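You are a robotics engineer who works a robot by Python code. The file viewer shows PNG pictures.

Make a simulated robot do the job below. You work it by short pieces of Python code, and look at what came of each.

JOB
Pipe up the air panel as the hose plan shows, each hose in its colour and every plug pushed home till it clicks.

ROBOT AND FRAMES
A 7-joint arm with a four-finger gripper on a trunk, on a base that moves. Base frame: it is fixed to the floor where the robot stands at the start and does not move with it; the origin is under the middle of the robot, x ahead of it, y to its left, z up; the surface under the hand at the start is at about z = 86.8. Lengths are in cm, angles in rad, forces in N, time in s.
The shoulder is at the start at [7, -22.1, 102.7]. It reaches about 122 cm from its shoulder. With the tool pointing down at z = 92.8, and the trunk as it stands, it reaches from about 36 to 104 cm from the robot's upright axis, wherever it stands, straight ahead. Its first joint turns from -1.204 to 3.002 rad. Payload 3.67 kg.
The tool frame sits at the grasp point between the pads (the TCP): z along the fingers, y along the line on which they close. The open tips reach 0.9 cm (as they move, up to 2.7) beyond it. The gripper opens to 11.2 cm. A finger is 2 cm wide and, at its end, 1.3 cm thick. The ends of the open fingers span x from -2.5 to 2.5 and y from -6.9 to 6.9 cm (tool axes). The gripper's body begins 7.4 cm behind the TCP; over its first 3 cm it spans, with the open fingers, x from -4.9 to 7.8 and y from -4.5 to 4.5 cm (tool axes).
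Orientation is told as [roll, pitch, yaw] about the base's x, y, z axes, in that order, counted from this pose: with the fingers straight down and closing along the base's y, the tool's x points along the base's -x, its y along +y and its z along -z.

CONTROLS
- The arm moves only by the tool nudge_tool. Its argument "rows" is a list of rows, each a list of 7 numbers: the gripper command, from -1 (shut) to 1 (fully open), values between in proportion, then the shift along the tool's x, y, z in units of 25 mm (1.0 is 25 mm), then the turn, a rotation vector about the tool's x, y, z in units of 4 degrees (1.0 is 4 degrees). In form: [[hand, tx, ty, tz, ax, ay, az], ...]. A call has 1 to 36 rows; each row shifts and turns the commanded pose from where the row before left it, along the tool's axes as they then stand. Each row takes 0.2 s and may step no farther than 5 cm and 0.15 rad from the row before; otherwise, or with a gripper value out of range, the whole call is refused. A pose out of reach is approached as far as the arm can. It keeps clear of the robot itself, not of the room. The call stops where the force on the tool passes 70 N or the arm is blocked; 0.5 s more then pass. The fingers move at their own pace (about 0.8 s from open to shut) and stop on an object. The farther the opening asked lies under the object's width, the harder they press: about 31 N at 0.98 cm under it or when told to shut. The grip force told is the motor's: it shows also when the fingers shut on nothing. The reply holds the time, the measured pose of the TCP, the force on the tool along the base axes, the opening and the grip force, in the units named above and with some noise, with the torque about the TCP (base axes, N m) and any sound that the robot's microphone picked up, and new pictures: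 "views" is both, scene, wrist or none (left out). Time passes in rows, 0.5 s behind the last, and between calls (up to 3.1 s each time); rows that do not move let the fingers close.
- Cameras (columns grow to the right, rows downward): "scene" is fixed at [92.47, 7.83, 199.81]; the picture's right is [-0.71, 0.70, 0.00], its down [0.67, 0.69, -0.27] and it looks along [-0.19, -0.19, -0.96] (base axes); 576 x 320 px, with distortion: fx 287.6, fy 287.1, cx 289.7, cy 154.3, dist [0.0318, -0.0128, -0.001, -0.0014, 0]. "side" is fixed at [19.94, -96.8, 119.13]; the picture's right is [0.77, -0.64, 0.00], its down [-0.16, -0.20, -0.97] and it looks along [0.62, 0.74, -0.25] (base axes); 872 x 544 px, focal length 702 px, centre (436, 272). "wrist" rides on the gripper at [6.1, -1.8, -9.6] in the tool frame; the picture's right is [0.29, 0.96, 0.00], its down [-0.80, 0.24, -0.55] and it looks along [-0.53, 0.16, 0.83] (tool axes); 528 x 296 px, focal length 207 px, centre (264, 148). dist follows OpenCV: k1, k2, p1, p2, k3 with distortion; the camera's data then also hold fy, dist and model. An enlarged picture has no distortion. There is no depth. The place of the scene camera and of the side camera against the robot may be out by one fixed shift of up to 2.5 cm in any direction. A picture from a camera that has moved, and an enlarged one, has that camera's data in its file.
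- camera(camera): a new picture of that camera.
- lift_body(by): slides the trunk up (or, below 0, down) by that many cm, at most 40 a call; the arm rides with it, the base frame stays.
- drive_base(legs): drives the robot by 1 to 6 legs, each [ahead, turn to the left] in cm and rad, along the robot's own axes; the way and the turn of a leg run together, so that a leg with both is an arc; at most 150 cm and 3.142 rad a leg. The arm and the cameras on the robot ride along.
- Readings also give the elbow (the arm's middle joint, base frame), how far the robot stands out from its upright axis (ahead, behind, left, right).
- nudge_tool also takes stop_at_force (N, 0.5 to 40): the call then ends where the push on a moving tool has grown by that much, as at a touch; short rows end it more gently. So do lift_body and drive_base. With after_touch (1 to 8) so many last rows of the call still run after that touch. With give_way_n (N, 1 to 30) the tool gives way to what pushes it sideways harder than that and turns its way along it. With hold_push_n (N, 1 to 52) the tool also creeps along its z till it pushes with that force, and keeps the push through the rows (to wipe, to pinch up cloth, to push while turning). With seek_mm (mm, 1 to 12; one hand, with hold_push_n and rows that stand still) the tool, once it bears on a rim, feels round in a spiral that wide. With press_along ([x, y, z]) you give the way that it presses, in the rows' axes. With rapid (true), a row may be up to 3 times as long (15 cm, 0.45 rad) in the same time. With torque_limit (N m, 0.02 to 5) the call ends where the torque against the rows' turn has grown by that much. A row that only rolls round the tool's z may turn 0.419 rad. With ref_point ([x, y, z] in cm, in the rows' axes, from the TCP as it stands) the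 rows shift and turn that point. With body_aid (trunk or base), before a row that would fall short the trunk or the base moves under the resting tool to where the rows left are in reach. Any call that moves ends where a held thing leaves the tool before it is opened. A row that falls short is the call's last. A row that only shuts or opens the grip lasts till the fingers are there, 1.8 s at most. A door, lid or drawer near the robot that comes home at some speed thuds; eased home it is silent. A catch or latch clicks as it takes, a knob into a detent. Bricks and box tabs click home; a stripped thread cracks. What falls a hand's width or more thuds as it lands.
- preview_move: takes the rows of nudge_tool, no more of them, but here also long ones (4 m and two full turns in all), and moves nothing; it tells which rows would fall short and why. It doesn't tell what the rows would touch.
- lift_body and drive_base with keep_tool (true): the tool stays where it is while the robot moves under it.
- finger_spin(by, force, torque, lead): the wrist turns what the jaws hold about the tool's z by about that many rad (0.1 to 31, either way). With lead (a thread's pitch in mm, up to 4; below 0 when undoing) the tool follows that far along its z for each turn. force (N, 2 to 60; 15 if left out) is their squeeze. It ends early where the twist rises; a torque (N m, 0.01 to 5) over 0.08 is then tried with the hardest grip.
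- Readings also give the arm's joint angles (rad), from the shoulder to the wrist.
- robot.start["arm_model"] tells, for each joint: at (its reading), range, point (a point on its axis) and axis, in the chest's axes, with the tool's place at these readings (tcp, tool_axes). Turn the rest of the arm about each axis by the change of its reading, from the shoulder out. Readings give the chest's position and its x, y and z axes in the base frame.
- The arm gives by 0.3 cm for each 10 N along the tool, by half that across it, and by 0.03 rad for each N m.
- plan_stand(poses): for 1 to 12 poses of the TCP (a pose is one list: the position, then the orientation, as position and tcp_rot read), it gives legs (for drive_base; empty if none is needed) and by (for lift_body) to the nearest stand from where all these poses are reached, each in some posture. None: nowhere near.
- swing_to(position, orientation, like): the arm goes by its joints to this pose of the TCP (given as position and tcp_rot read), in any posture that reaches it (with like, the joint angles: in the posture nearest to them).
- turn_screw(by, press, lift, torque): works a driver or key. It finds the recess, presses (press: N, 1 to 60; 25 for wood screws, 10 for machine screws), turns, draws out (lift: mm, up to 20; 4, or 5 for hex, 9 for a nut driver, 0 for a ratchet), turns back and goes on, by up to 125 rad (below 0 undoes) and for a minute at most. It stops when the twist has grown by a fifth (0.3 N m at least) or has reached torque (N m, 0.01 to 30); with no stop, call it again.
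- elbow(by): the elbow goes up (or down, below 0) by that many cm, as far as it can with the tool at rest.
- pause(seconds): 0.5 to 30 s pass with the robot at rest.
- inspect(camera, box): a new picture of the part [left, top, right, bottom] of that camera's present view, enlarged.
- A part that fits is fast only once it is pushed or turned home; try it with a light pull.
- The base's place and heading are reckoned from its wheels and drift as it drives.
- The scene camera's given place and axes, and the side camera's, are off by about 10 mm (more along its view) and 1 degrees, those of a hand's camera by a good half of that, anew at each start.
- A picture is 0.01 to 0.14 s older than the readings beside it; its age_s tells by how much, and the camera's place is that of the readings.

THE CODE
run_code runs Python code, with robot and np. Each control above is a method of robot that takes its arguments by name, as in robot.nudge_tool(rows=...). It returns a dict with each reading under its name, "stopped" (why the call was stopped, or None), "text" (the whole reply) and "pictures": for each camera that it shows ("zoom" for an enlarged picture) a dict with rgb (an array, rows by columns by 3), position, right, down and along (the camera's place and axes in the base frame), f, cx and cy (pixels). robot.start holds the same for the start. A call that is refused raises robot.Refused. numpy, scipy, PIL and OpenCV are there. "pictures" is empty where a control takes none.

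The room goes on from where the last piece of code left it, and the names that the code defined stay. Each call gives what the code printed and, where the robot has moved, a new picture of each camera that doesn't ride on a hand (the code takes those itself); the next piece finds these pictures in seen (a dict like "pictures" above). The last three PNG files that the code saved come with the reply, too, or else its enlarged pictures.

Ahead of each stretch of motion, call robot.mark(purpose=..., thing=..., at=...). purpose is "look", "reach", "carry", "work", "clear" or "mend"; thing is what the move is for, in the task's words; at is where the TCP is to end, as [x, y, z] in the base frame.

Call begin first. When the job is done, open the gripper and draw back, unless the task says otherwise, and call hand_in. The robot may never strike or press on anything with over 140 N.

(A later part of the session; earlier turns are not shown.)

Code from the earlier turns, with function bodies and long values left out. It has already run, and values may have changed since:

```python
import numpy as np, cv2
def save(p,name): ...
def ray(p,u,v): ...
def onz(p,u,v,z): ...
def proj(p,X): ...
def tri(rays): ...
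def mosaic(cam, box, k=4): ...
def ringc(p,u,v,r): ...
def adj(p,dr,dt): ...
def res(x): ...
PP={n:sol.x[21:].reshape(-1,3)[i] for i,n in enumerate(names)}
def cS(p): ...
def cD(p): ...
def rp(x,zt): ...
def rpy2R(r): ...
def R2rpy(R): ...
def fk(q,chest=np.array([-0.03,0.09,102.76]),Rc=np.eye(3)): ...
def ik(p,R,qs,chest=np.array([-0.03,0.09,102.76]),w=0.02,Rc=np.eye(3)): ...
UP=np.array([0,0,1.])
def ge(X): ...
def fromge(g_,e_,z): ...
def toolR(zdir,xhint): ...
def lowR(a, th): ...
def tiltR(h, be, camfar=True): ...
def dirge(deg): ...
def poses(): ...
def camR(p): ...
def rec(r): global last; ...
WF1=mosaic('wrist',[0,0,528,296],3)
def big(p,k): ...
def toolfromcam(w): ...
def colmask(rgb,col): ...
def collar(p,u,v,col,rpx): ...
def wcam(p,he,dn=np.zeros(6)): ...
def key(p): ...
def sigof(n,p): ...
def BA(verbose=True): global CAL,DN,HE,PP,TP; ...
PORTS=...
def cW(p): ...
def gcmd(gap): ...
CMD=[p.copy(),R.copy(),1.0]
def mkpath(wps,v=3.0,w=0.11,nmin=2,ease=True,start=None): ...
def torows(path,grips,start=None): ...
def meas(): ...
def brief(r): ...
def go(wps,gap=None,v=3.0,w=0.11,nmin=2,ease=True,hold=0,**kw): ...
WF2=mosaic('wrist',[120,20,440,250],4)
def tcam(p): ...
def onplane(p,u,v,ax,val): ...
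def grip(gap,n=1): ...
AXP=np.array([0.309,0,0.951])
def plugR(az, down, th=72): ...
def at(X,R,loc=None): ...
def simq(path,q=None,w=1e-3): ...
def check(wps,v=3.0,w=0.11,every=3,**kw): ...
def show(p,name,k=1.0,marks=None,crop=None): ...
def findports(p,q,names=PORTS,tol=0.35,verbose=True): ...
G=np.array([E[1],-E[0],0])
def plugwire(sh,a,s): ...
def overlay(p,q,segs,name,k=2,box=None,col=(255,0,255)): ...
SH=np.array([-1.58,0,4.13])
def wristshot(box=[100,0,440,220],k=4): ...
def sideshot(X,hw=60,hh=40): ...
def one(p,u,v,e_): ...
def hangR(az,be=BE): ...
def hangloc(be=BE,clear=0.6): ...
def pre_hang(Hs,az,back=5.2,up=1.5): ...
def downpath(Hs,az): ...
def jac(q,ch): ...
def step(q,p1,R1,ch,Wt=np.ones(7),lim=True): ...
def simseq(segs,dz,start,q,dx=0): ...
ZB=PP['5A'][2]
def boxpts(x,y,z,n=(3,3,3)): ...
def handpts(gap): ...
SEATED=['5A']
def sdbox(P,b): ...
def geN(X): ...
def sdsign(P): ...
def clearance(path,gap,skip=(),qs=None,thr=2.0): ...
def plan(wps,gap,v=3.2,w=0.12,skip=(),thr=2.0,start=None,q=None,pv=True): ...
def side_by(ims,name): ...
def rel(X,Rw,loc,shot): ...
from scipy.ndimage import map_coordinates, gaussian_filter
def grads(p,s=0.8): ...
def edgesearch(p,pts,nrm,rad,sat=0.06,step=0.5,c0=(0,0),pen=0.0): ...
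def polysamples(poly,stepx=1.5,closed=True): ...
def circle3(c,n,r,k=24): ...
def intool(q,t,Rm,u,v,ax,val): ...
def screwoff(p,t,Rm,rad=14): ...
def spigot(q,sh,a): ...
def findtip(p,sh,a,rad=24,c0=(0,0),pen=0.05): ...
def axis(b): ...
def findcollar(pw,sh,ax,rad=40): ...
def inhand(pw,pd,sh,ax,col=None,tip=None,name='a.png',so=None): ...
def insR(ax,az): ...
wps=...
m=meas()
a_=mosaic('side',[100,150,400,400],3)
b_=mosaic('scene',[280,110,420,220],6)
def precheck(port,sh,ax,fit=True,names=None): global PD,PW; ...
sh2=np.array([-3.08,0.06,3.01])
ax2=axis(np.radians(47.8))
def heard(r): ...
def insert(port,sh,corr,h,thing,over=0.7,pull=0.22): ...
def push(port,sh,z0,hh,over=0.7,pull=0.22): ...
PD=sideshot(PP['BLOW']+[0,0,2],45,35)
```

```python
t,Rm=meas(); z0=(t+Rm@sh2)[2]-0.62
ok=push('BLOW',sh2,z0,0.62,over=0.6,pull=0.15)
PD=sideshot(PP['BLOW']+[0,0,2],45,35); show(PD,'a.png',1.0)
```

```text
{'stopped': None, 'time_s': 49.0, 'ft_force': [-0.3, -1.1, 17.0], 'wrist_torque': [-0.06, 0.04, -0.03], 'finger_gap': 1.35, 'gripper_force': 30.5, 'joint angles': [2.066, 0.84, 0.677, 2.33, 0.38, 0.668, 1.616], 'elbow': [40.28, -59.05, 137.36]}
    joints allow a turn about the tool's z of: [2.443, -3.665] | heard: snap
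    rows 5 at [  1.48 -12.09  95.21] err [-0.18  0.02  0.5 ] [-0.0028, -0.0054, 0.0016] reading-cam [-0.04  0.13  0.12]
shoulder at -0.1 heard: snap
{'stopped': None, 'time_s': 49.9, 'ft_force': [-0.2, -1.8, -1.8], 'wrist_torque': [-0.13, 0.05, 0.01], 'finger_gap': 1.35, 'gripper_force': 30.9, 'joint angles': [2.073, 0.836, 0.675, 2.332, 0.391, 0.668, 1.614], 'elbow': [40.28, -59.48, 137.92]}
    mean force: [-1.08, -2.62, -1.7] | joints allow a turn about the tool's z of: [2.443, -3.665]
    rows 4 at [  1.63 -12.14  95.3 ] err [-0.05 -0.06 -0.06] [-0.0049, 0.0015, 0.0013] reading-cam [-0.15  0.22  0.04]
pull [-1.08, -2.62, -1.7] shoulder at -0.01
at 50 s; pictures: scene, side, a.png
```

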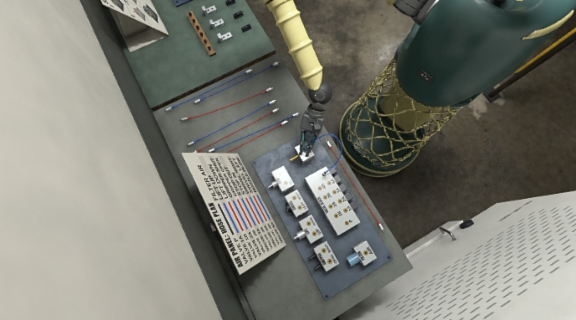

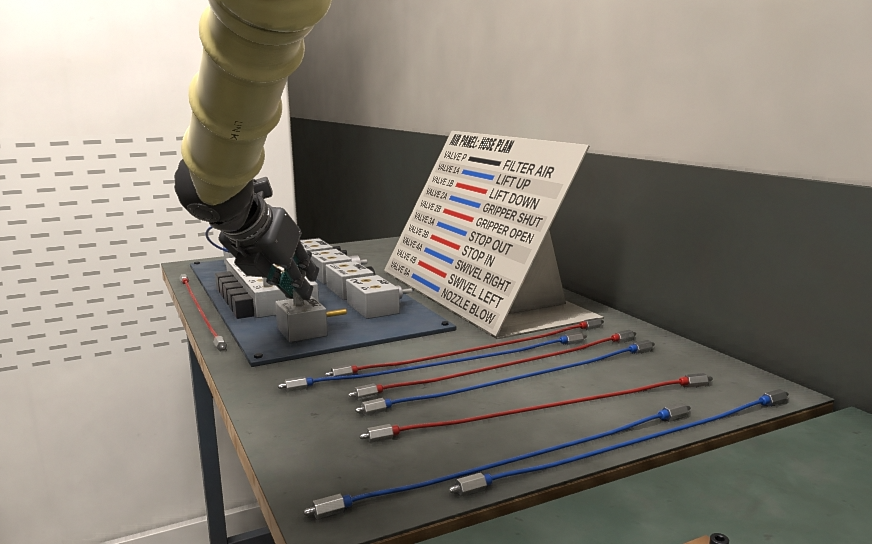

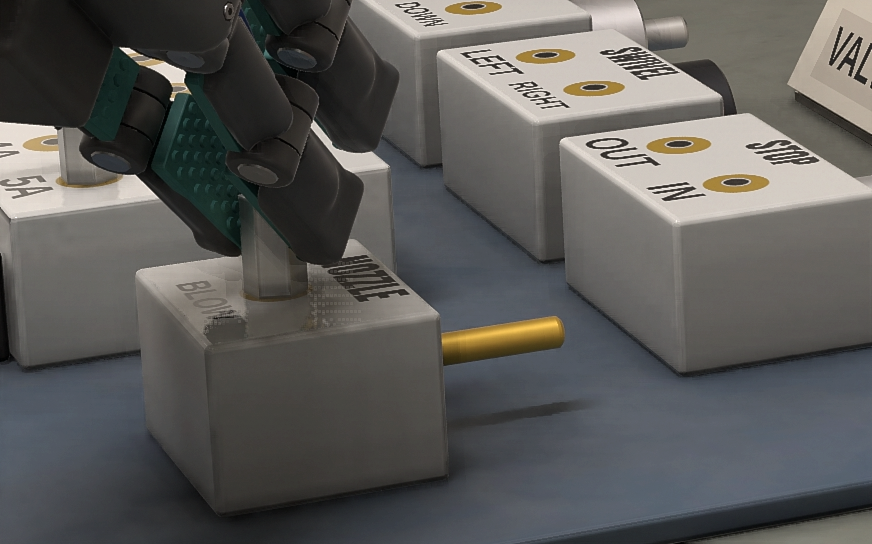

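```python
r=go([(CMD[0]+[0,0,0.18],CMD[1])],v=0.5,ease=False,nmin=1,hold=2); print(r.get('mean force'))
if r['mean force'][2]<-3:
    robot.mark(purpose='clear',thing='blue hose, plug in NOZZLE BLOW',at=(CMD[0]-6*dirge(45)+[0,0,5]).tolist())
    r=grip(2.8)
    wps=[(CMD[0]-4*dirge(45)+[0,0,2.5],CMD[1]),(fromge(1,-24,103),hangR(35,50))]
    plan(wps,2.8,skip=('BLOW',))
```

```text
{'stopped': None, 'time_s': 50.6, 'ft_force': [-0.7, -1.4, -9.7], 'wrist_torque': [-0.08, 0.05, 0.03], 'finger_gap': 1.35, 'gripper_force': 30.8, 'joint angles': [2.073, 0.836, 0.674, 2.332, 0.393, 0.667, 1.614], 'elbow': [40.28, -59.48, 137.92]}
    mean force: [-0.58, -1.42, -8.95] | joints allow a turn about the tool's z of: [2.443, -3.665]
    rows 3 at [  1.64 -12.14  95.31] err [-0.04 -0.06 -0.24] [-0.0042, 0.003, 0.0018] reading-cam [-0.15  0.22  0.03]
[-0.58, -1.42, -8.95]
{'stopped': None, 'time_s': 52.1, 'ft_force': [-0.6, -0.2, -0.1], 'wrist_torque': [-0.02, 0.01, 0.0], 'finger_gap': 2.81, 'gripper_force': 0.1, 'joint angles': [2.073, 0.836, 0.674, 2.332, 0.393, 0.667, 1.614], 'elbow': [40.28, -59.48, 137.92]}
    mean force: [0.27, -0.12, -0.92] | joints allow a turn about the tool's z of: [2.443, -3.665]
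7 rows; end q [2.42 1.12 0.46 2.46 0.54 0.69 1.46] margin 0.05 j 4 err 0.0 step 0.07 min|q6| 0.67 elb [ 26. -68. 138.]
   near: {('finger', 'nozzle'): (1.43, 0)}
    every row is in reach
at 52 s; pictures: scene, side
```

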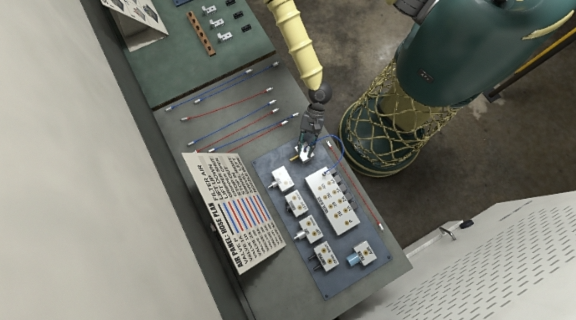

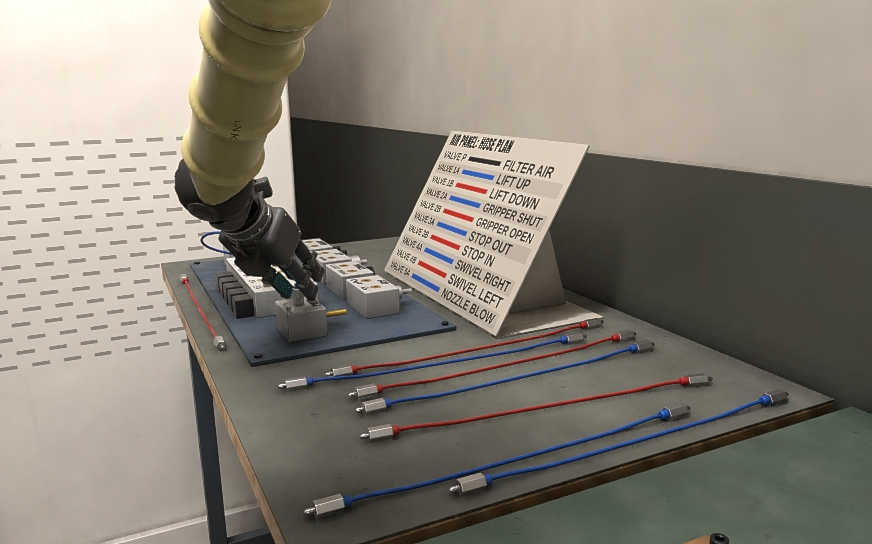

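```python
m=meas(); CMD[0],CMD[1]=m[0].copy(),m[1].copy()
wps=[(CMD[0]-4.5*dirge(50)+[0,0,2.2],CMD[1]),(fromge(1,-25,102),hangR(35,50))]
r=go(wps,v=2.4)
def overview():
    a_=mosaic('side',[130,170,430,380],4); save(a_,'a.png')
    b_=mosaic('scene',[250,125,400,290],6); save(b_,'b.png'); return a_,b_
OD,OS=overview()
```

```text
{'stopped': None, 'time_s': 54.5, 'ft_force': [0.3, 0.3, 0.2], 'wrist_torque': [-0.01, -0.03, -0.01], 'finger_gap': 2.81, 'gripper_force': 0.1, 'joint angles': [2.407, 1.155, 0.454, 2.459, 0.515, 0.684, 1.438], 'elbow': [24.4, -69.04, 136.99]}
    joints allow a turn about the tool's z of: [1.92, -4.712]
    rows 9 at [  0.91 -24.89 102.26] err [-0.06  0.13  0.26] [0.0091, -0.0034, 0.0038] reading-cam [ 0.03  0.05 -0.13]
at 54 s; pictures: scene, side, a.png, b.png
```

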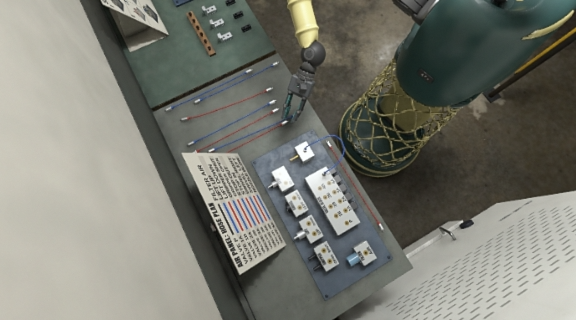

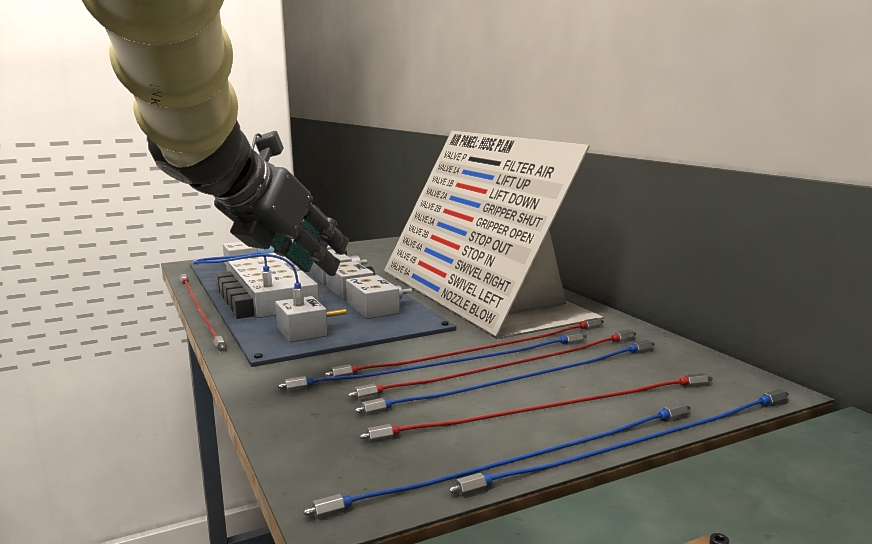

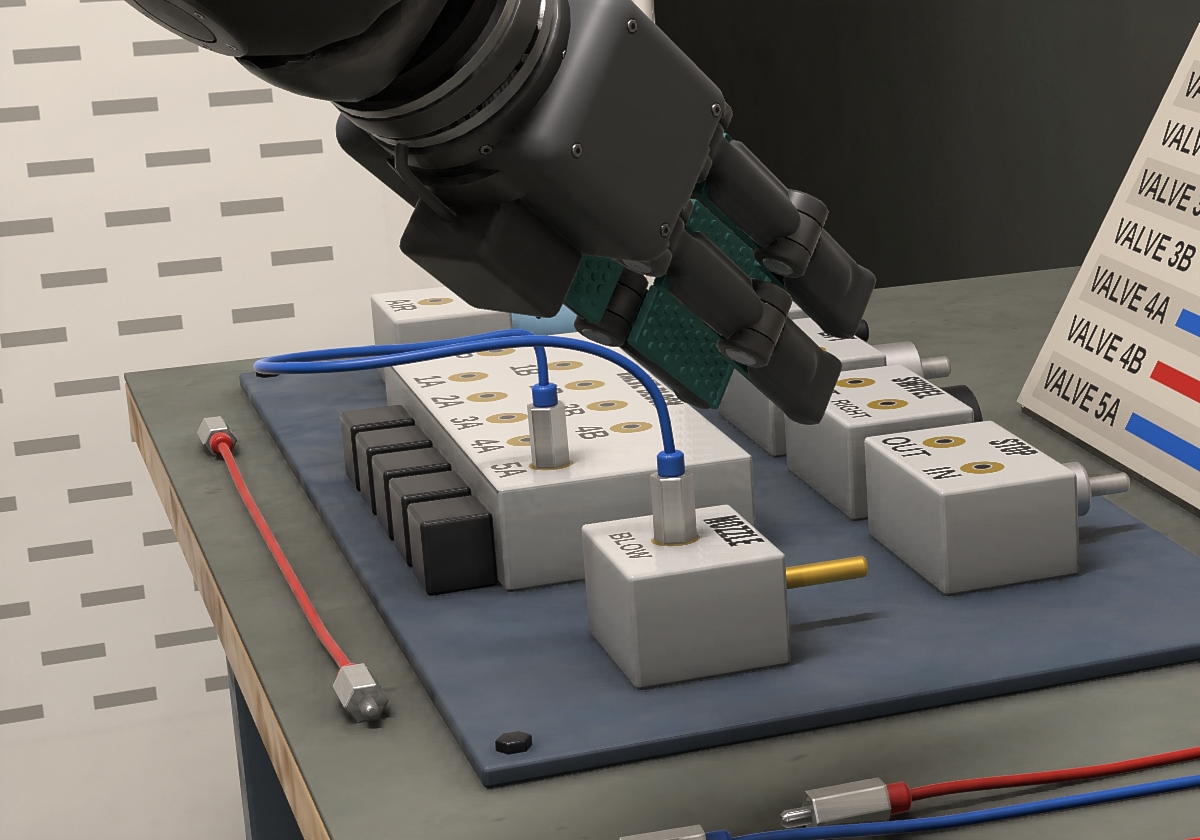

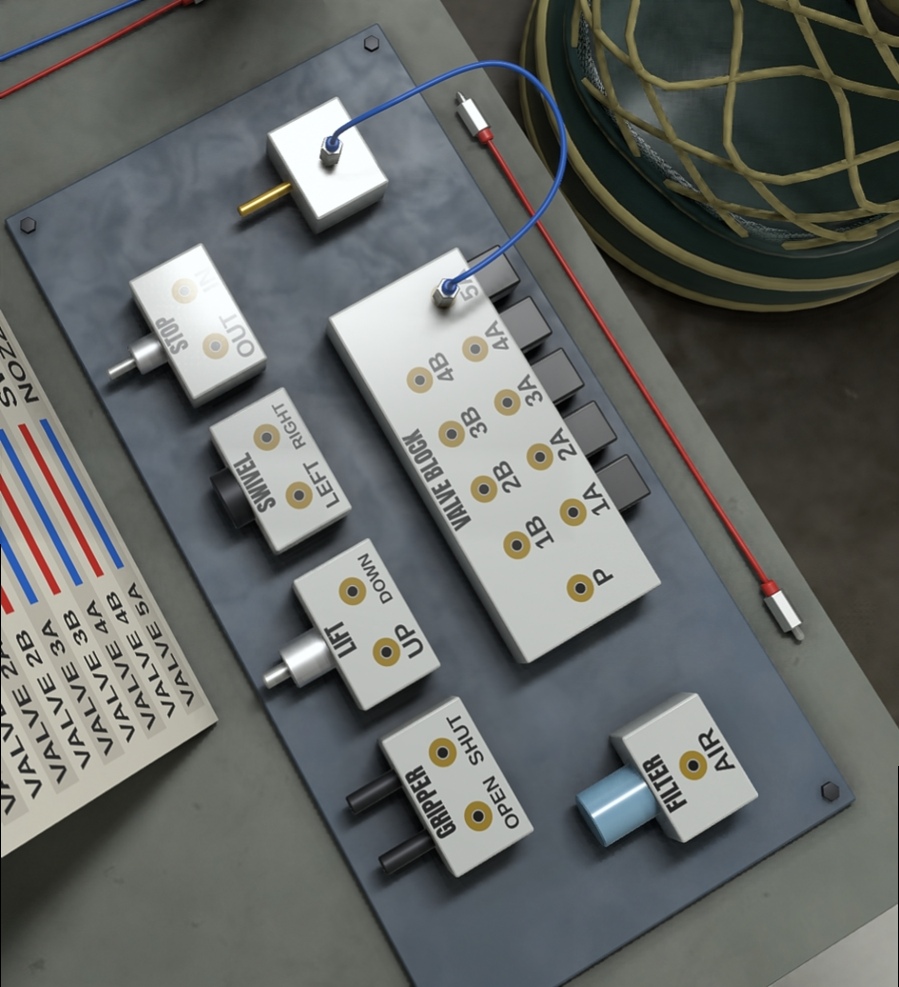

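```python
def plugedges(q,sh,a,s,stepx=2.0):
    s=s-a*(s@a); s=s/np.linalg.norm(s); t=np.cross(a,s); C=q['position']; P=[];N=[]
    dirs=[np.cos(x)*s+np.sin(x)*t for x in np.arange(6)*np.pi/3]
    F=[sh+.73*d for d in dirs]; B=[x-2.35*a for x in F]
    vis=[((dirs[i]+dirs[(i+1)%6])@(C-F[i]))>0 for i in range(6)]; vr=(-a@(C-B[0]))>0; vf=(a@(C-F[0]))>0
    def add(x,y):
        p_,n_=polysamples(np.array([proj(q,x),proj(q,y)]),stepx,False); 
        if len(p_): P.append(p_);N.append(n_)
    for i in range(6):
        j=(i+1)%6
        if vis[i] or vis[i-1]: add(F[i],B[i])
        if vis[i]: add(F[i],F[j]); add(B[i],B[j])
    pts=np.array([proj(q,X) for s_,r_ in((-2.38,.46),(-2.95,.47),(-3.1,.36)) for X in circle3(sh+s_*a,a,r_,16)],np.float32)
    p_,n_=polysamples(cv2.convexHull(pts)[:,0].astype(float),stepx); P.append(p_);N.append(n_)
    return np.vstack(P),np.vstack(N)
from scipy.optimize import minimize
def scorer(p,sat=0.05,s=1.0):
    gx,gy=grads(p,s)
    def sc(P,N):
        U=P[:,0]-.5;V=P[:,1]-.5; acc=0
        for c in range(3): acc=acc+(map_coordinates(gx[...,c],[V,U],order=1)*N[:,0]+map_coordinates(gy[...,c],[V,U],order=1)*N[:,1])**2
        return np.tanh(np.sqrt(acc/3)/sat).mean()
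    return sc
def crop(p,c,h):
    x0,y0=max(int(c[0]-h),0),max(int(c[1]-h),0); q=dict(p); q['rgb']=p['rgb'][y0:int(c[1]+h),x0:int(c[0]+h)]; q['cx']=p['cx']-x0; q['cy']=p['cy']-y0; return q
def fitlying(q,sh,azd,rad=0.6,dyaw=(-8,-4,0,4,8),name=None):
    """q: calibrated picture; returns shoulder (at sh's height) and azimuth"""
    s_=q['f']/((sh-q['position'])@q['along']); q=crop(q,proj(q,sh-1.2*dirge(azd)),(3.2+rad)*s_); best=None
    for dy in dyaw:
        a=dirge(azd+dy); s0=sh-1.2*dirge(azd)+1.2*a; P,N=plugedges(q,s0,a,np.cross(UP,a),max(2,s_/12)); o,sc=edgesearch(q,P,N,rad*s_,sat=0.05,step=max(1,s_/30))
        if best is None or sc>best[0]: best=(sc,onz(q,*(proj(q,s0-1.2*a)+o),sh[2]),azd+dy)
    S_=scorer(q)
    def f(x):
        a=dirge(best[2]+x[2]*20); return -S_(*plugedges(q,best[1]+[x[0],x[1],0]+1.2*a,a,np.cross(UP,a)))
    r=minimize(f,np.zeros(3),method='Nelder-Mead',options=dict(initial_simplex=np.vstack([np.zeros(3),np.eye(3)*0.05]),xatol=.003,fatol=1e-4))
    az=best[2]+r.x[2]*20; a=dirge(az); sh=best[1]+[r.x[0],r.x[1],0]+1.2*a
    if name: overlay(q,q,plugwire(sh,a,np.cross(UP,a)),name,max(1,int(160/s_)),box=[0,0,q['rgb'].shape[1],q['rgb'].shape[0]])
    return sh,az,-r.fun
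ZC=PP['col_b3'][2]
sh,az,sc=fitlying(cW(WF2),PP['col_b3']+2.75*dirge(8)+[.2,.2,0],8,name='a.png'); print(ge(sh),az,sc)
sh,az,sc=fitlying(cW(WF1),PP['col_b3']+2.75*dirge(8)+[.2,.2,0],8); print(ge(sh),az,sc)
LY={}
for n,az0 in (('b2',0),('b1',0),('b4',0),('r2',0),('r3',0)):
    sh,az,sc=fitlying(cW(WF1),PP['col_'+n]+2.75*dirge(az0),az0); print(n,ge(sh),round(az,1),round(sc,2)); LY[n]=(sh,az)
TH=72
def pickpose(sh,az,th=TH,hz=0.14,c2=0.17):
    a=dirge(az); R=lowR(a,th); C1=sh-(c2+5*np.cos(np.radians(th)))*a; C1[2]=sh[2]-0.68+hz
    return C1-R@[-2.5,0,2.6],R
pg,R=pickpose(*LY['b2'])
wps=[(fromge(16,-46,99),lowR(dirge(10),63)),(pg+[0,0,4.5]-1.5*G,R),(pg+[0,0,1.8],R)]
plan(wps,2.4)
```

```text
[ 33.08 -46.41  86.74] 10.290394712799674 0.8153262984450335
[ 33.18 -46.29  86.74] 10.02504099235047 0.8372827087986732
b2 [ 31.87 -55.38  86.73] 0.2 0.95
b1 [ 44.19 -57.84  86.74] 1.6 0.85
b4 [ 42.09 -38.88  86.73] 0.6 0.76
r2 [ 42.69 -34.62  86.73] -0.8 0.78
r3 [ 42.25 -28.16  86.73] 0.3 0.84
16 rows; end q [ 1.97  1.25  0.56  1.79 -0.28  0.71  2.19] margin 0.06 j 4 err 0.0 step 0.13 min|q6| 0.66 elb [ 25. -71. 127.]
   near: {('finger', 'table'): (1.92, 15)}
    every row is in reach
at 54 s; pictures: scene, side, a.png
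```

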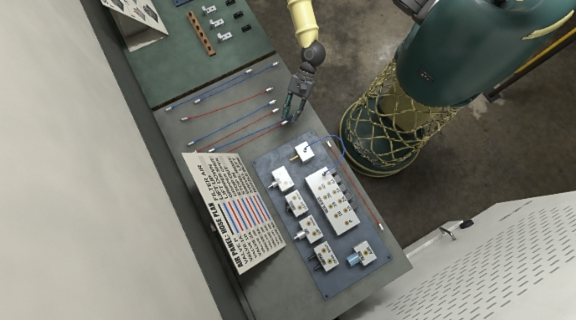

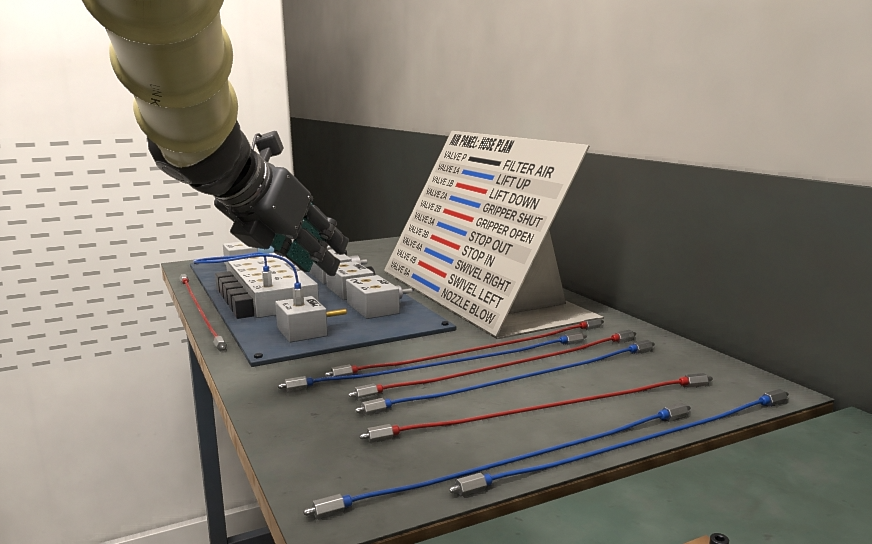

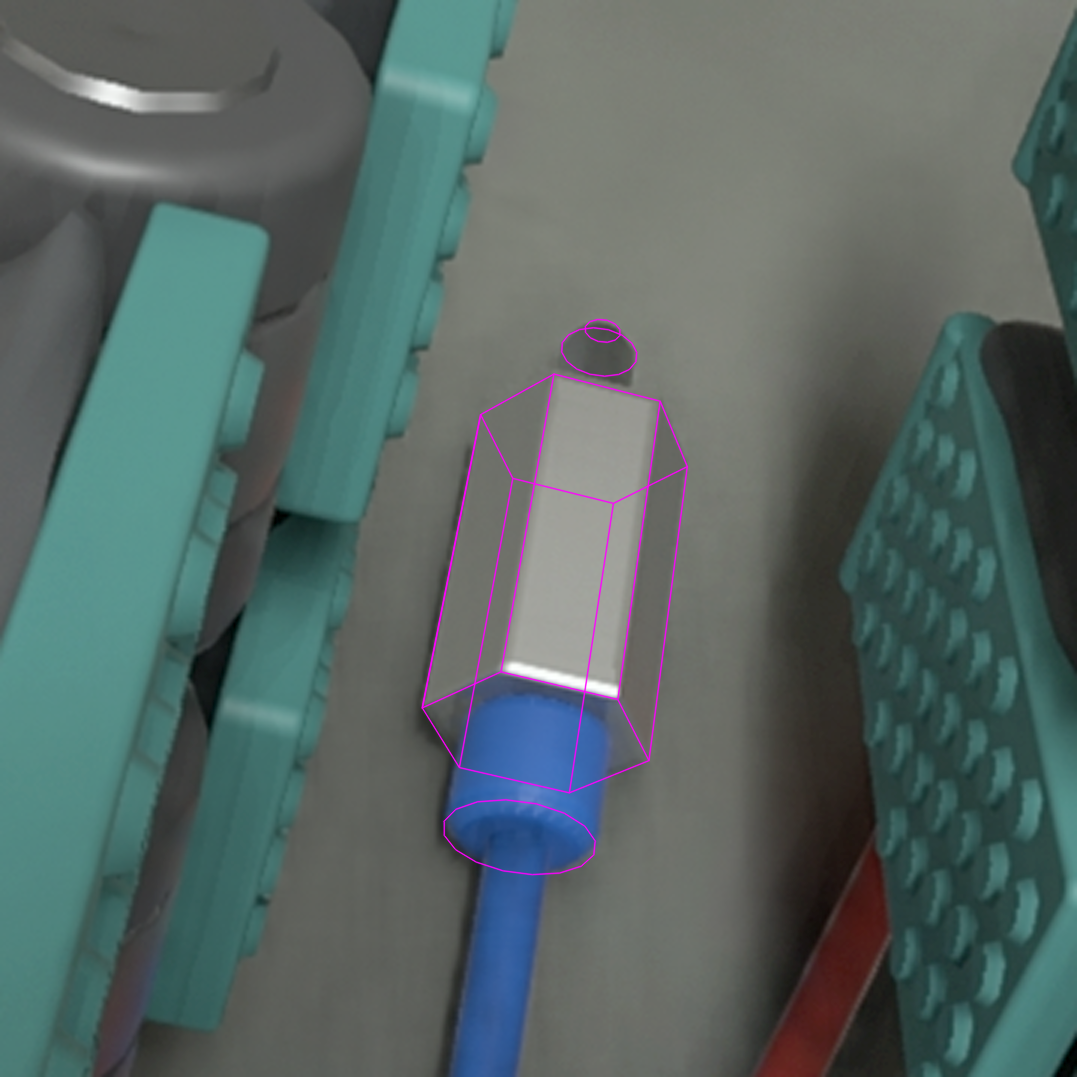

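```python
def sync():
    m=meas(); CMD[0],CMD[1]=m[0].copy(),m[1].copy()
def measure_lying(sh,az,useside=True,rad=0.6,dyaw=(-8,-4,0,4,8)):
    global PW,PD
    PW=wristshot([170,60,350,230],4); t,Rm=toolfromcam(PW); dl=np.zeros(3)
    if useside:
        PD=sideshot(t+Rm@[0,0,-6],85,55); so,s1=screwoff(PD,t,Rm); qd=cD(PD)
        dl=(so[0]*qd['right']+so[1]*qd['down'])*((t-qd['position'])@qd['along'])/qd['f']; print('screw',so,round(s1,2),dl); save(PD,'b.png')
        if s1<0.6: dl=np.zeros(3)
    q=cW(PW); q['position']=q['position']+dl
    sh,az,sc=fitlying(q,sh,az,rad=rad,dyaw=dyaw,name='a.png'); print('plug',ge(sh),round(az,1),'score',round(sc,2))
    return sh-dl,az,sc
robot.mark(purpose='reach',thing='blue hose for VALVE 4A to SWIVEL RIGHT, first plug',at=pg.tolist())
r=go(wps,gap=2.4,v=3.2,w=0.12)
sh,az,sc=measure_lying(*LY['b2'])
```

```text
{'stopped': None, 'time_s': 58.5, 'ft_force': [0.2, 0.2, 0.0], 'wrist_torque': [-0.02, -0.01, 0.0], 'finger_gap': 2.4, 'gripper_force': 0.1, 'joint angles': [1.962, 1.258, 0.576, 1.796, -0.286, 0.709, 2.19], 'elbow': [24.7, -71.13, 126.63]}
    joints allow a turn about the tool's z of: [1.047, -6.283]
    rows 16 at [ 28.27 -55.36  91.15] err [-0.18  0.07 -0.02] [0.0096, -0.003, 0.0021] reading-cam [0.22 0.04 0.06]
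screw [  0.5 -10.5] 0.78 [0.04 0.03 0.18]
plug [ 31.86 -55.56  86.73] -0.1 score 0.83
at 59 s; pictures: scene, side, b.png, a.png
```

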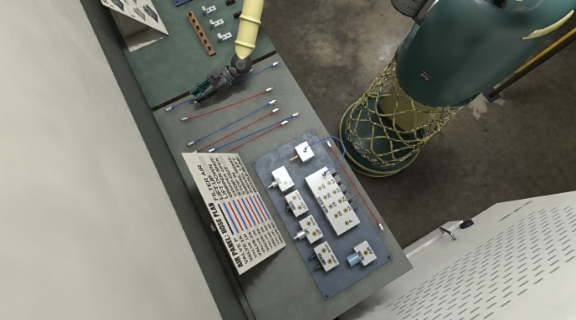

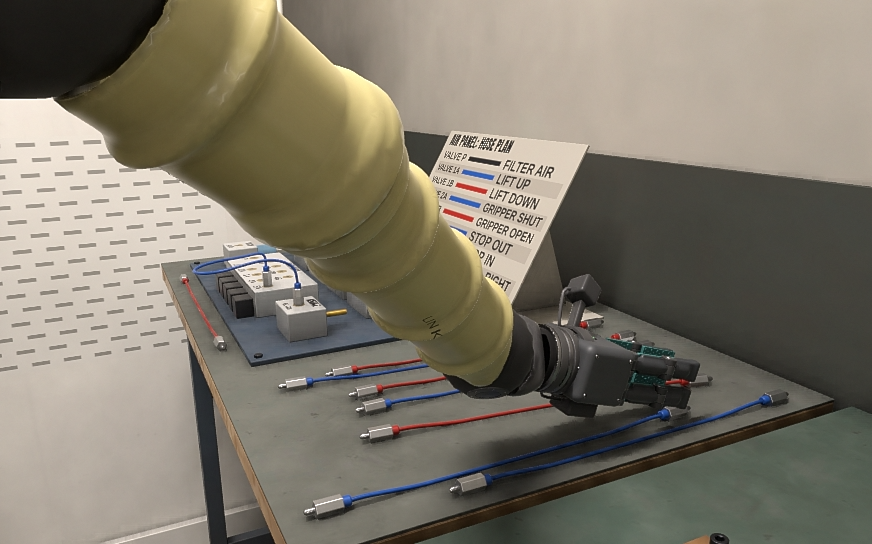

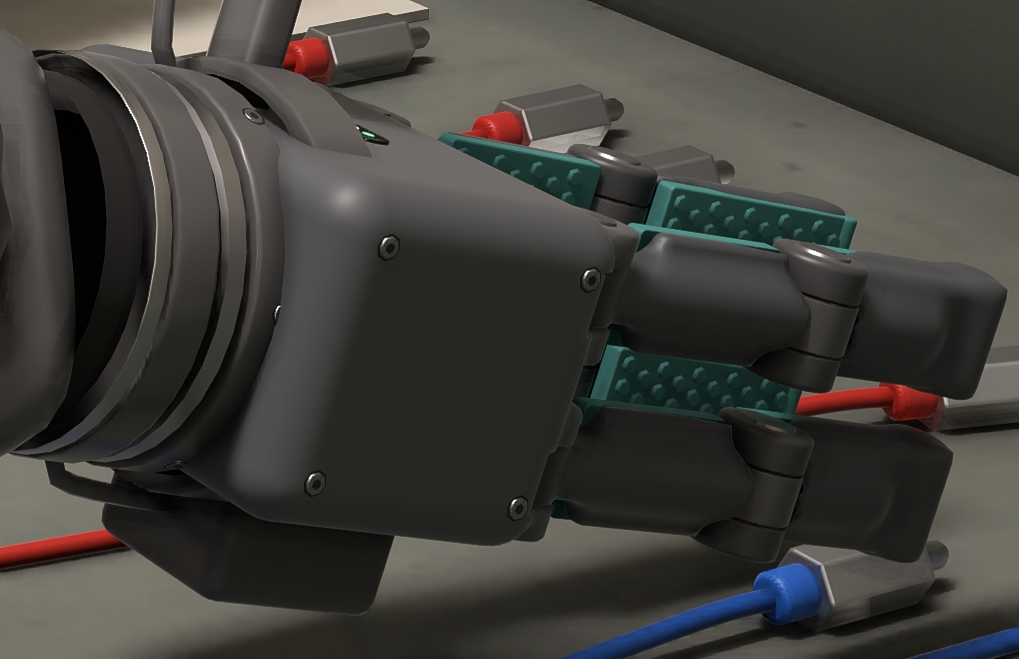

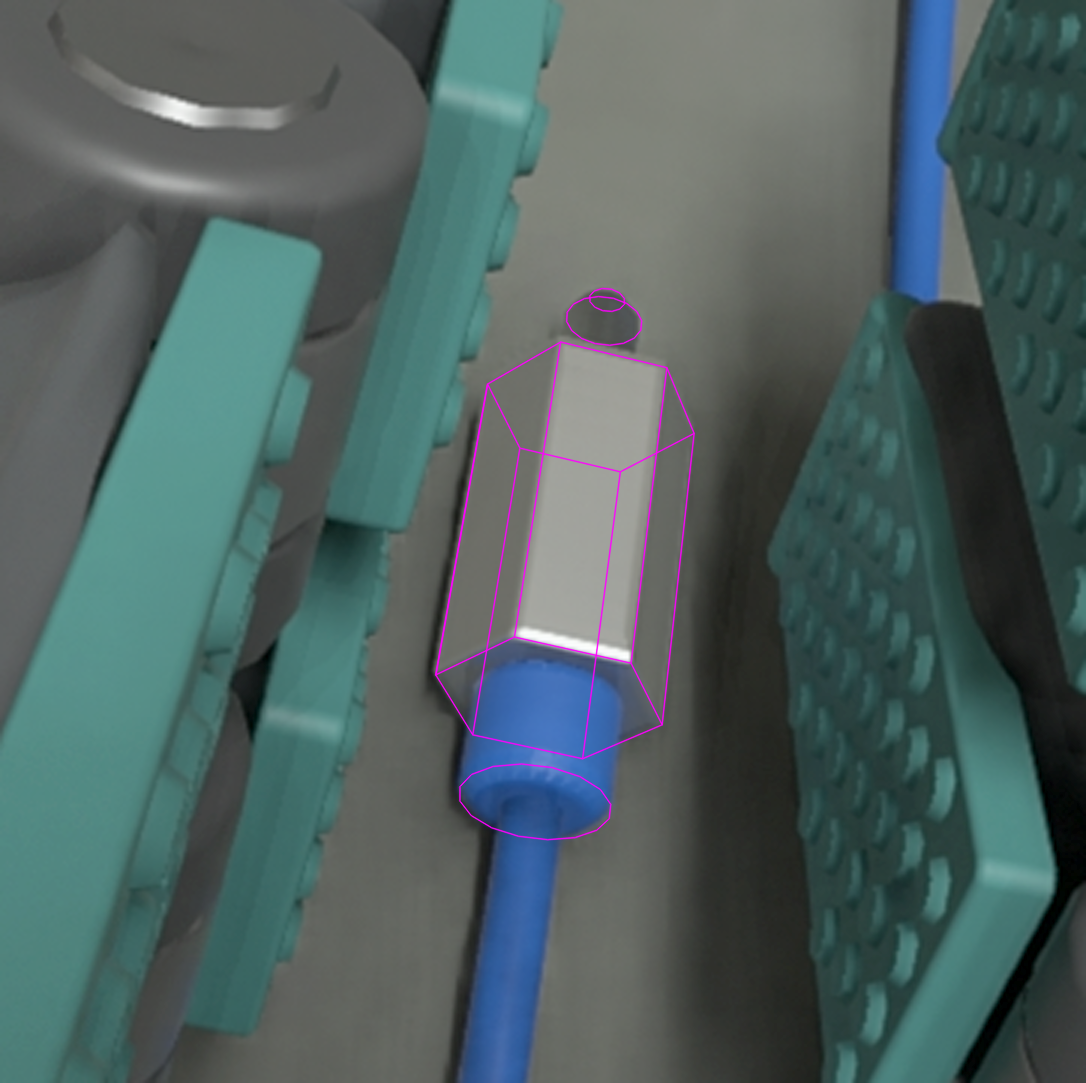

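```python
def descend_grasp(sh,az,useside=True,th=TH,c2=0.18):
    global SH,AXP
    pg,R=pickpose(sh,az,th=th,hz=0.2,c2=c2); t,Rm=toolfromcam(PW); CMD[0],CMD[1]=t.copy(),Rm.copy()
    r=go([(pg,R)],v=0.6,stop_at_force=4)
    sh1,az1,sc=measure_lying(np.r_[sh[:2],ZC],az,useside,rad=0.35,dyaw=(0,)) if useside else measure_lying(sh,az,False,rad=0.35,dyaw=(0,))
    t,Rm=toolfromcam(PW); a=dirge(az1); loc=Rm.T@(sh1-t)
    c2_=(sh1-(t+Rm@[2.5,0,2.6]))@a; h1=(sh1-(t+Rm@[-2.5,0,2.6]))[2]
    print('shoulder in tool',loc,'C2 clear',round(c2_,2),'axis over C1',round(h1,2))
    if not(0.04<c2_<0.36 and 0.25<h1<0.75 and abs(loc[1])<0.35): print('NOT SHUT'); return False
    r=grip(0); SH=np.array([loc[0],0.04,loc[2]]); AXP=axis(np.radians(th-90))
    pw=wristshot([200,80,340,230],6); overlay(pw,tcam(pw),plugwire(SH,AXP,np.array([0,1.,0])),'c.png',2)
    return 1.25<r['finger_gap']<1.6
ok=descend_grasp(sh,az); print(ok)
```

```text
{'stopped': None, 'time_s': 60.1, 'ft_force': [0.4, -0.1, 1.2], 'wrist_torque': [-0.06, -0.04, 0.01], 'finger_gap': 2.4, 'gripper_force': 0.0, 'joint angles': [1.916, 1.237, 0.585, 1.777, -0.318, 0.735, 2.231], 'elbow': [25.88, -70.56, 125.98]}
    joints allow a turn about the tool's z of: [1.047, -6.283]
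    rows 6 at [ 28.59 -55.44  89.41] err [0.21 0.1  0.15] [-0.0028, -0.0028, -0.0006] reading-cam [0.01 0.05 0.09]
screw [-8. -5.] 0.82 [-0.09  0.11  0.09]
plug [ 31.87 -55.43  86.74] -0.1 score 0.82
shoulder in tool [-1.58  0.05  4.08] C2 clear 0.16 axis over C1 0.42
{'stopped': None, 'time_s': 60.6, 'ft_force': [0.1, -1.1, -0.2], 'wrist_torque': [-0.04, 0.01, 0.01], 'finger_gap': 1.54, 'gripper_force': 30.8, 'joint angles': [1.915, 1.239, 0.586, 1.777, -0.319, 0.735, 2.232], 'elbow': [25.76, -70.75, 125.88]}
    mean force: [0.28, -0.01, 0.75] | joints allow a turn about the tool's z of: [1.047, -6.283]
True
at 61 s; pictures: scene, side, b.png, a.png, c.png
```

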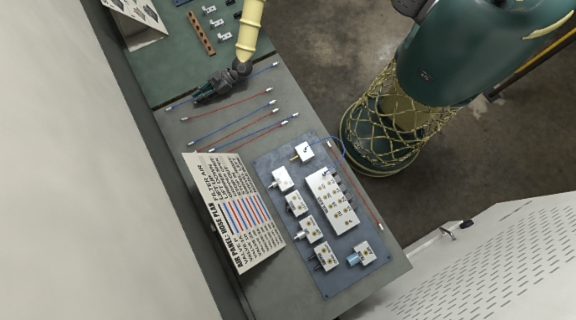

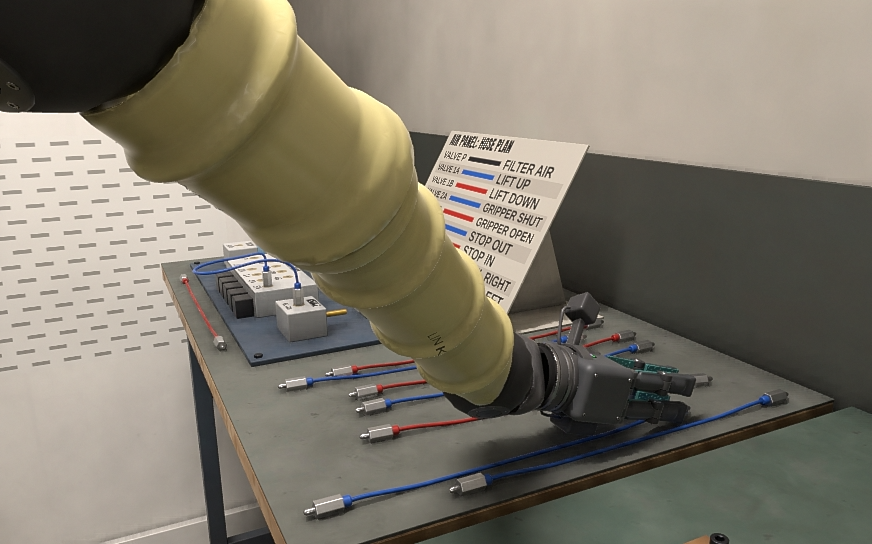

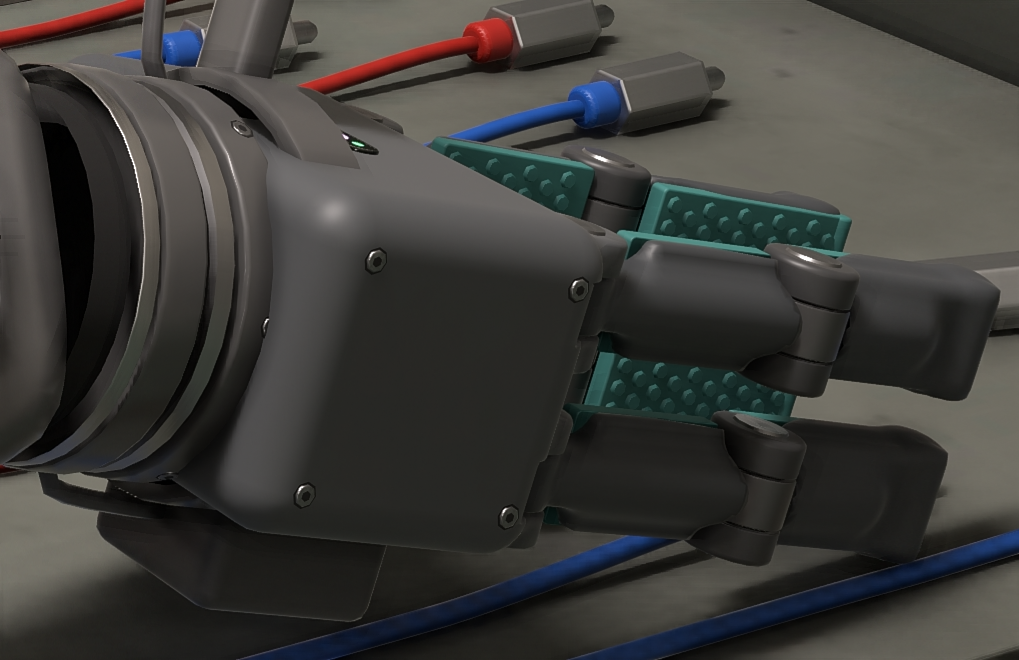

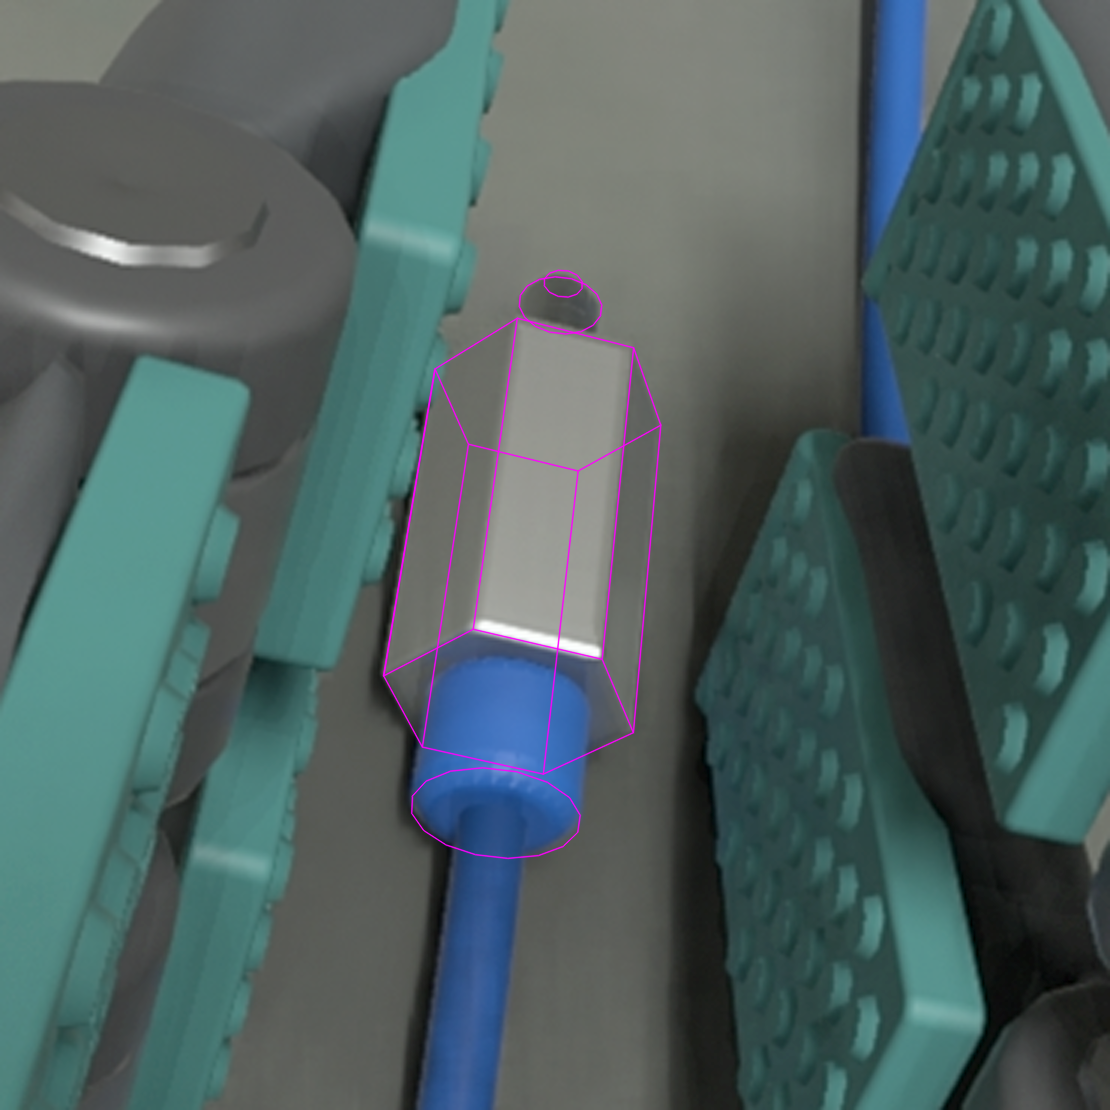

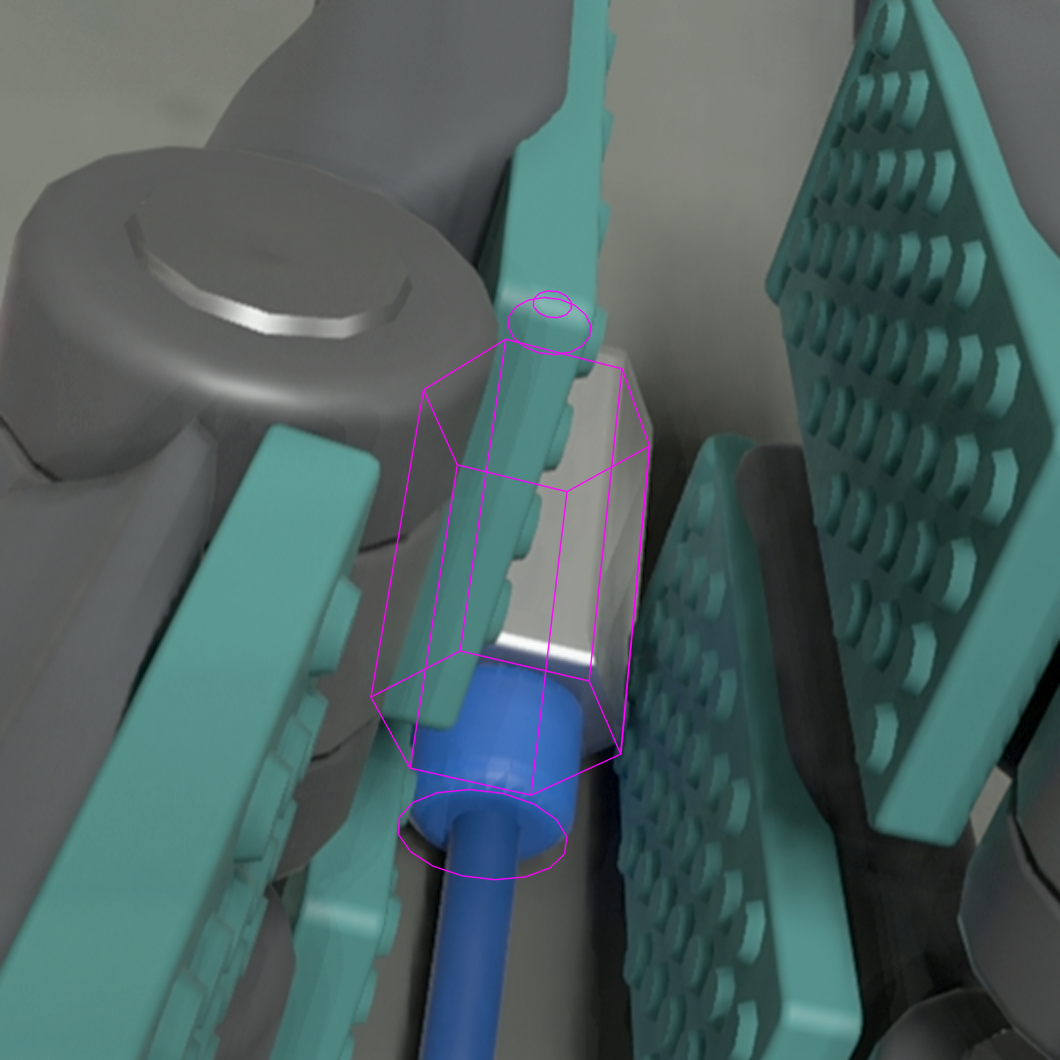

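```python
def carry1(sh0,az0,port,azi=0,gfree=None,eout=None):
    s=ge(sh0); pe=ge(PP[port]); a=np.array([np.cos(np.radians(az0)),np.sin(np.radians(az0))]); fr=s[:2]-39.5*a  # free plug
    def P(xy,z,az,dn): return at(fromge(xy[0],xy[1],z),plugR(az,dn))
    R=insR(AXP,azi)
    return [P(s[:2]-.5*a,90,az0,0),P(s[:2]-9*a,106,az0,25),P(s[:2]-21*a,117.5,az0,48),P(fr+8*a,121.5,az0*.5,64),
      P((-10.5,min(fr[1]+16,-22)),120,3,78),P((-11,-9),113,2,87),P((-9,pe[1]-.5),105,azi,90),at(PP[port]+[0,0,5]-1.2*G,R),at(PP[port]+[0,0,2.0],R)]
SH=SH+[0.03,0,0.08]; sync()
wps=carry1(sh,az,'4A'); robot.mark(purpose='carry',thing='blue hose, first plug to VALVE 4A',at=wps[-1][0].tolist())
plan(wps,1.5,v=2.9)
```

```text
47 rows; end q [2.01 0.27 0.85 1.62 2.38 1.12 1.13] margin 0.03 j 1 err 0.0 step 0.29 min|q6| 0.64 elb [ 54. -34. 142.]
   near: {('finger', 'table'): (1.01, 0), ('finger', 'plug5A'): (1.27, 46)}
    every row is in reach
at 61 s; pictures: scene, side
```

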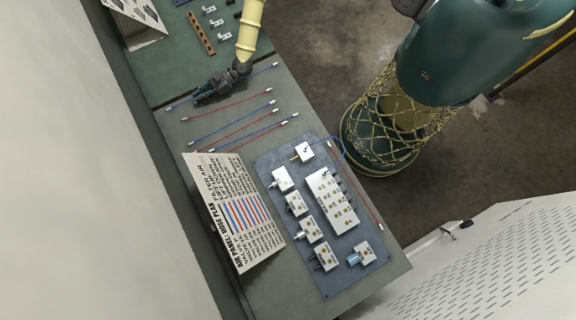

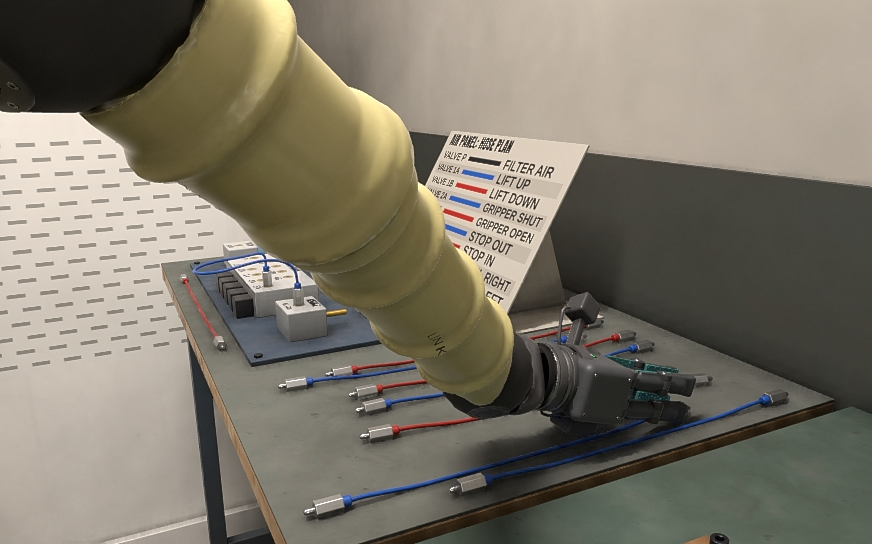

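```python
def fitv(wps,v,w=0.11):
    while len(mkpath(wps,v,w))>36: v+=0.05
    return v
v=fitv(wps[:7],3.0); print(v)
r=go(wps[:7],v=v)
if not r['stopped'] and r['finger_gap']>1.2:
    r=go(wps[7:],v=2.0)
    SH1,AX1,f,dA,sv=precheck('4A',SH,AXP)
```

```text
3.3499999999999988
{'stopped': None, 'time_s': 68.3, 'ft_force': [0.0, 0.3, -1.1], 'wrist_torque': [0.02, -0.01, -0.01], 'finger_gap': 1.54, 'gripper_force': 30.6, 'joint angles': [2.112, 0.379, 1.042, 1.827, 2.344, 1.237, 1.353], 'elbow': [50.28, -38.57, 146.41]}
    joints allow a turn about the tool's z of: [2.094, -4.712]
    rows 36 at [ -6.28   3.46 108.64] err [-0.06 -0.07  0.17] [-0.0048, 0.0046, 0.001] reading-cam [ 0.3  -0.05 -0.03]
{'stopped': None, 'time_s': 70.7, 'ft_force': [-1.0, 0.2, -0.6], 'wrist_torque': [0.03, -0.01, -0.02], 'finger_gap': 1.54, 'gripper_force': 31.1, 'joint angles': [1.93, 0.328, 0.967, 1.614, 2.258, 1.199, 1.204], 'elbow': [54.67, -36.17, 137.95]}
    joints allow a turn about the tool's z of: [2.094, -4.363]
    rows 10 at [ 3.11  4.03 96.56] err [ 0.34 -0.09  0.04] [-0.002, 0.0036, 0.0011] reading-cam [-0.15  0.06 -0.04]
3A 0.92 [617.87 443.76] [ 0.12 -0.04]
2A 0.92 [413.63 390.69] [ 0.11 -0.06]
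1A 0.94 [192.38 333.14] [ 0.09 -0.07]
3B 0.94 [639.4  259.67] [ 0.1  -0.03]
2B 0.93 [385.23 184.69] [ 0.08 -0.04]
1B 0.96 [104.69 101.79] [ 0.07 -0.05]
in hand [-1.3   0.02  4.11] angle -23.8 screw [-2.  -3.5] [0.79 0.72 0.77] cost 1.87
tip-port by arm [ 0.64 -0.16  1.27] tilt [ 5.41 -1.51]
side view: tip is 0.626 along [ 0.9  -0.43] of the port; by arm 0.648 ; height 1.37 score 0.73
at 72 s; pictures: scene, side, b.png, a.png, c.png
```

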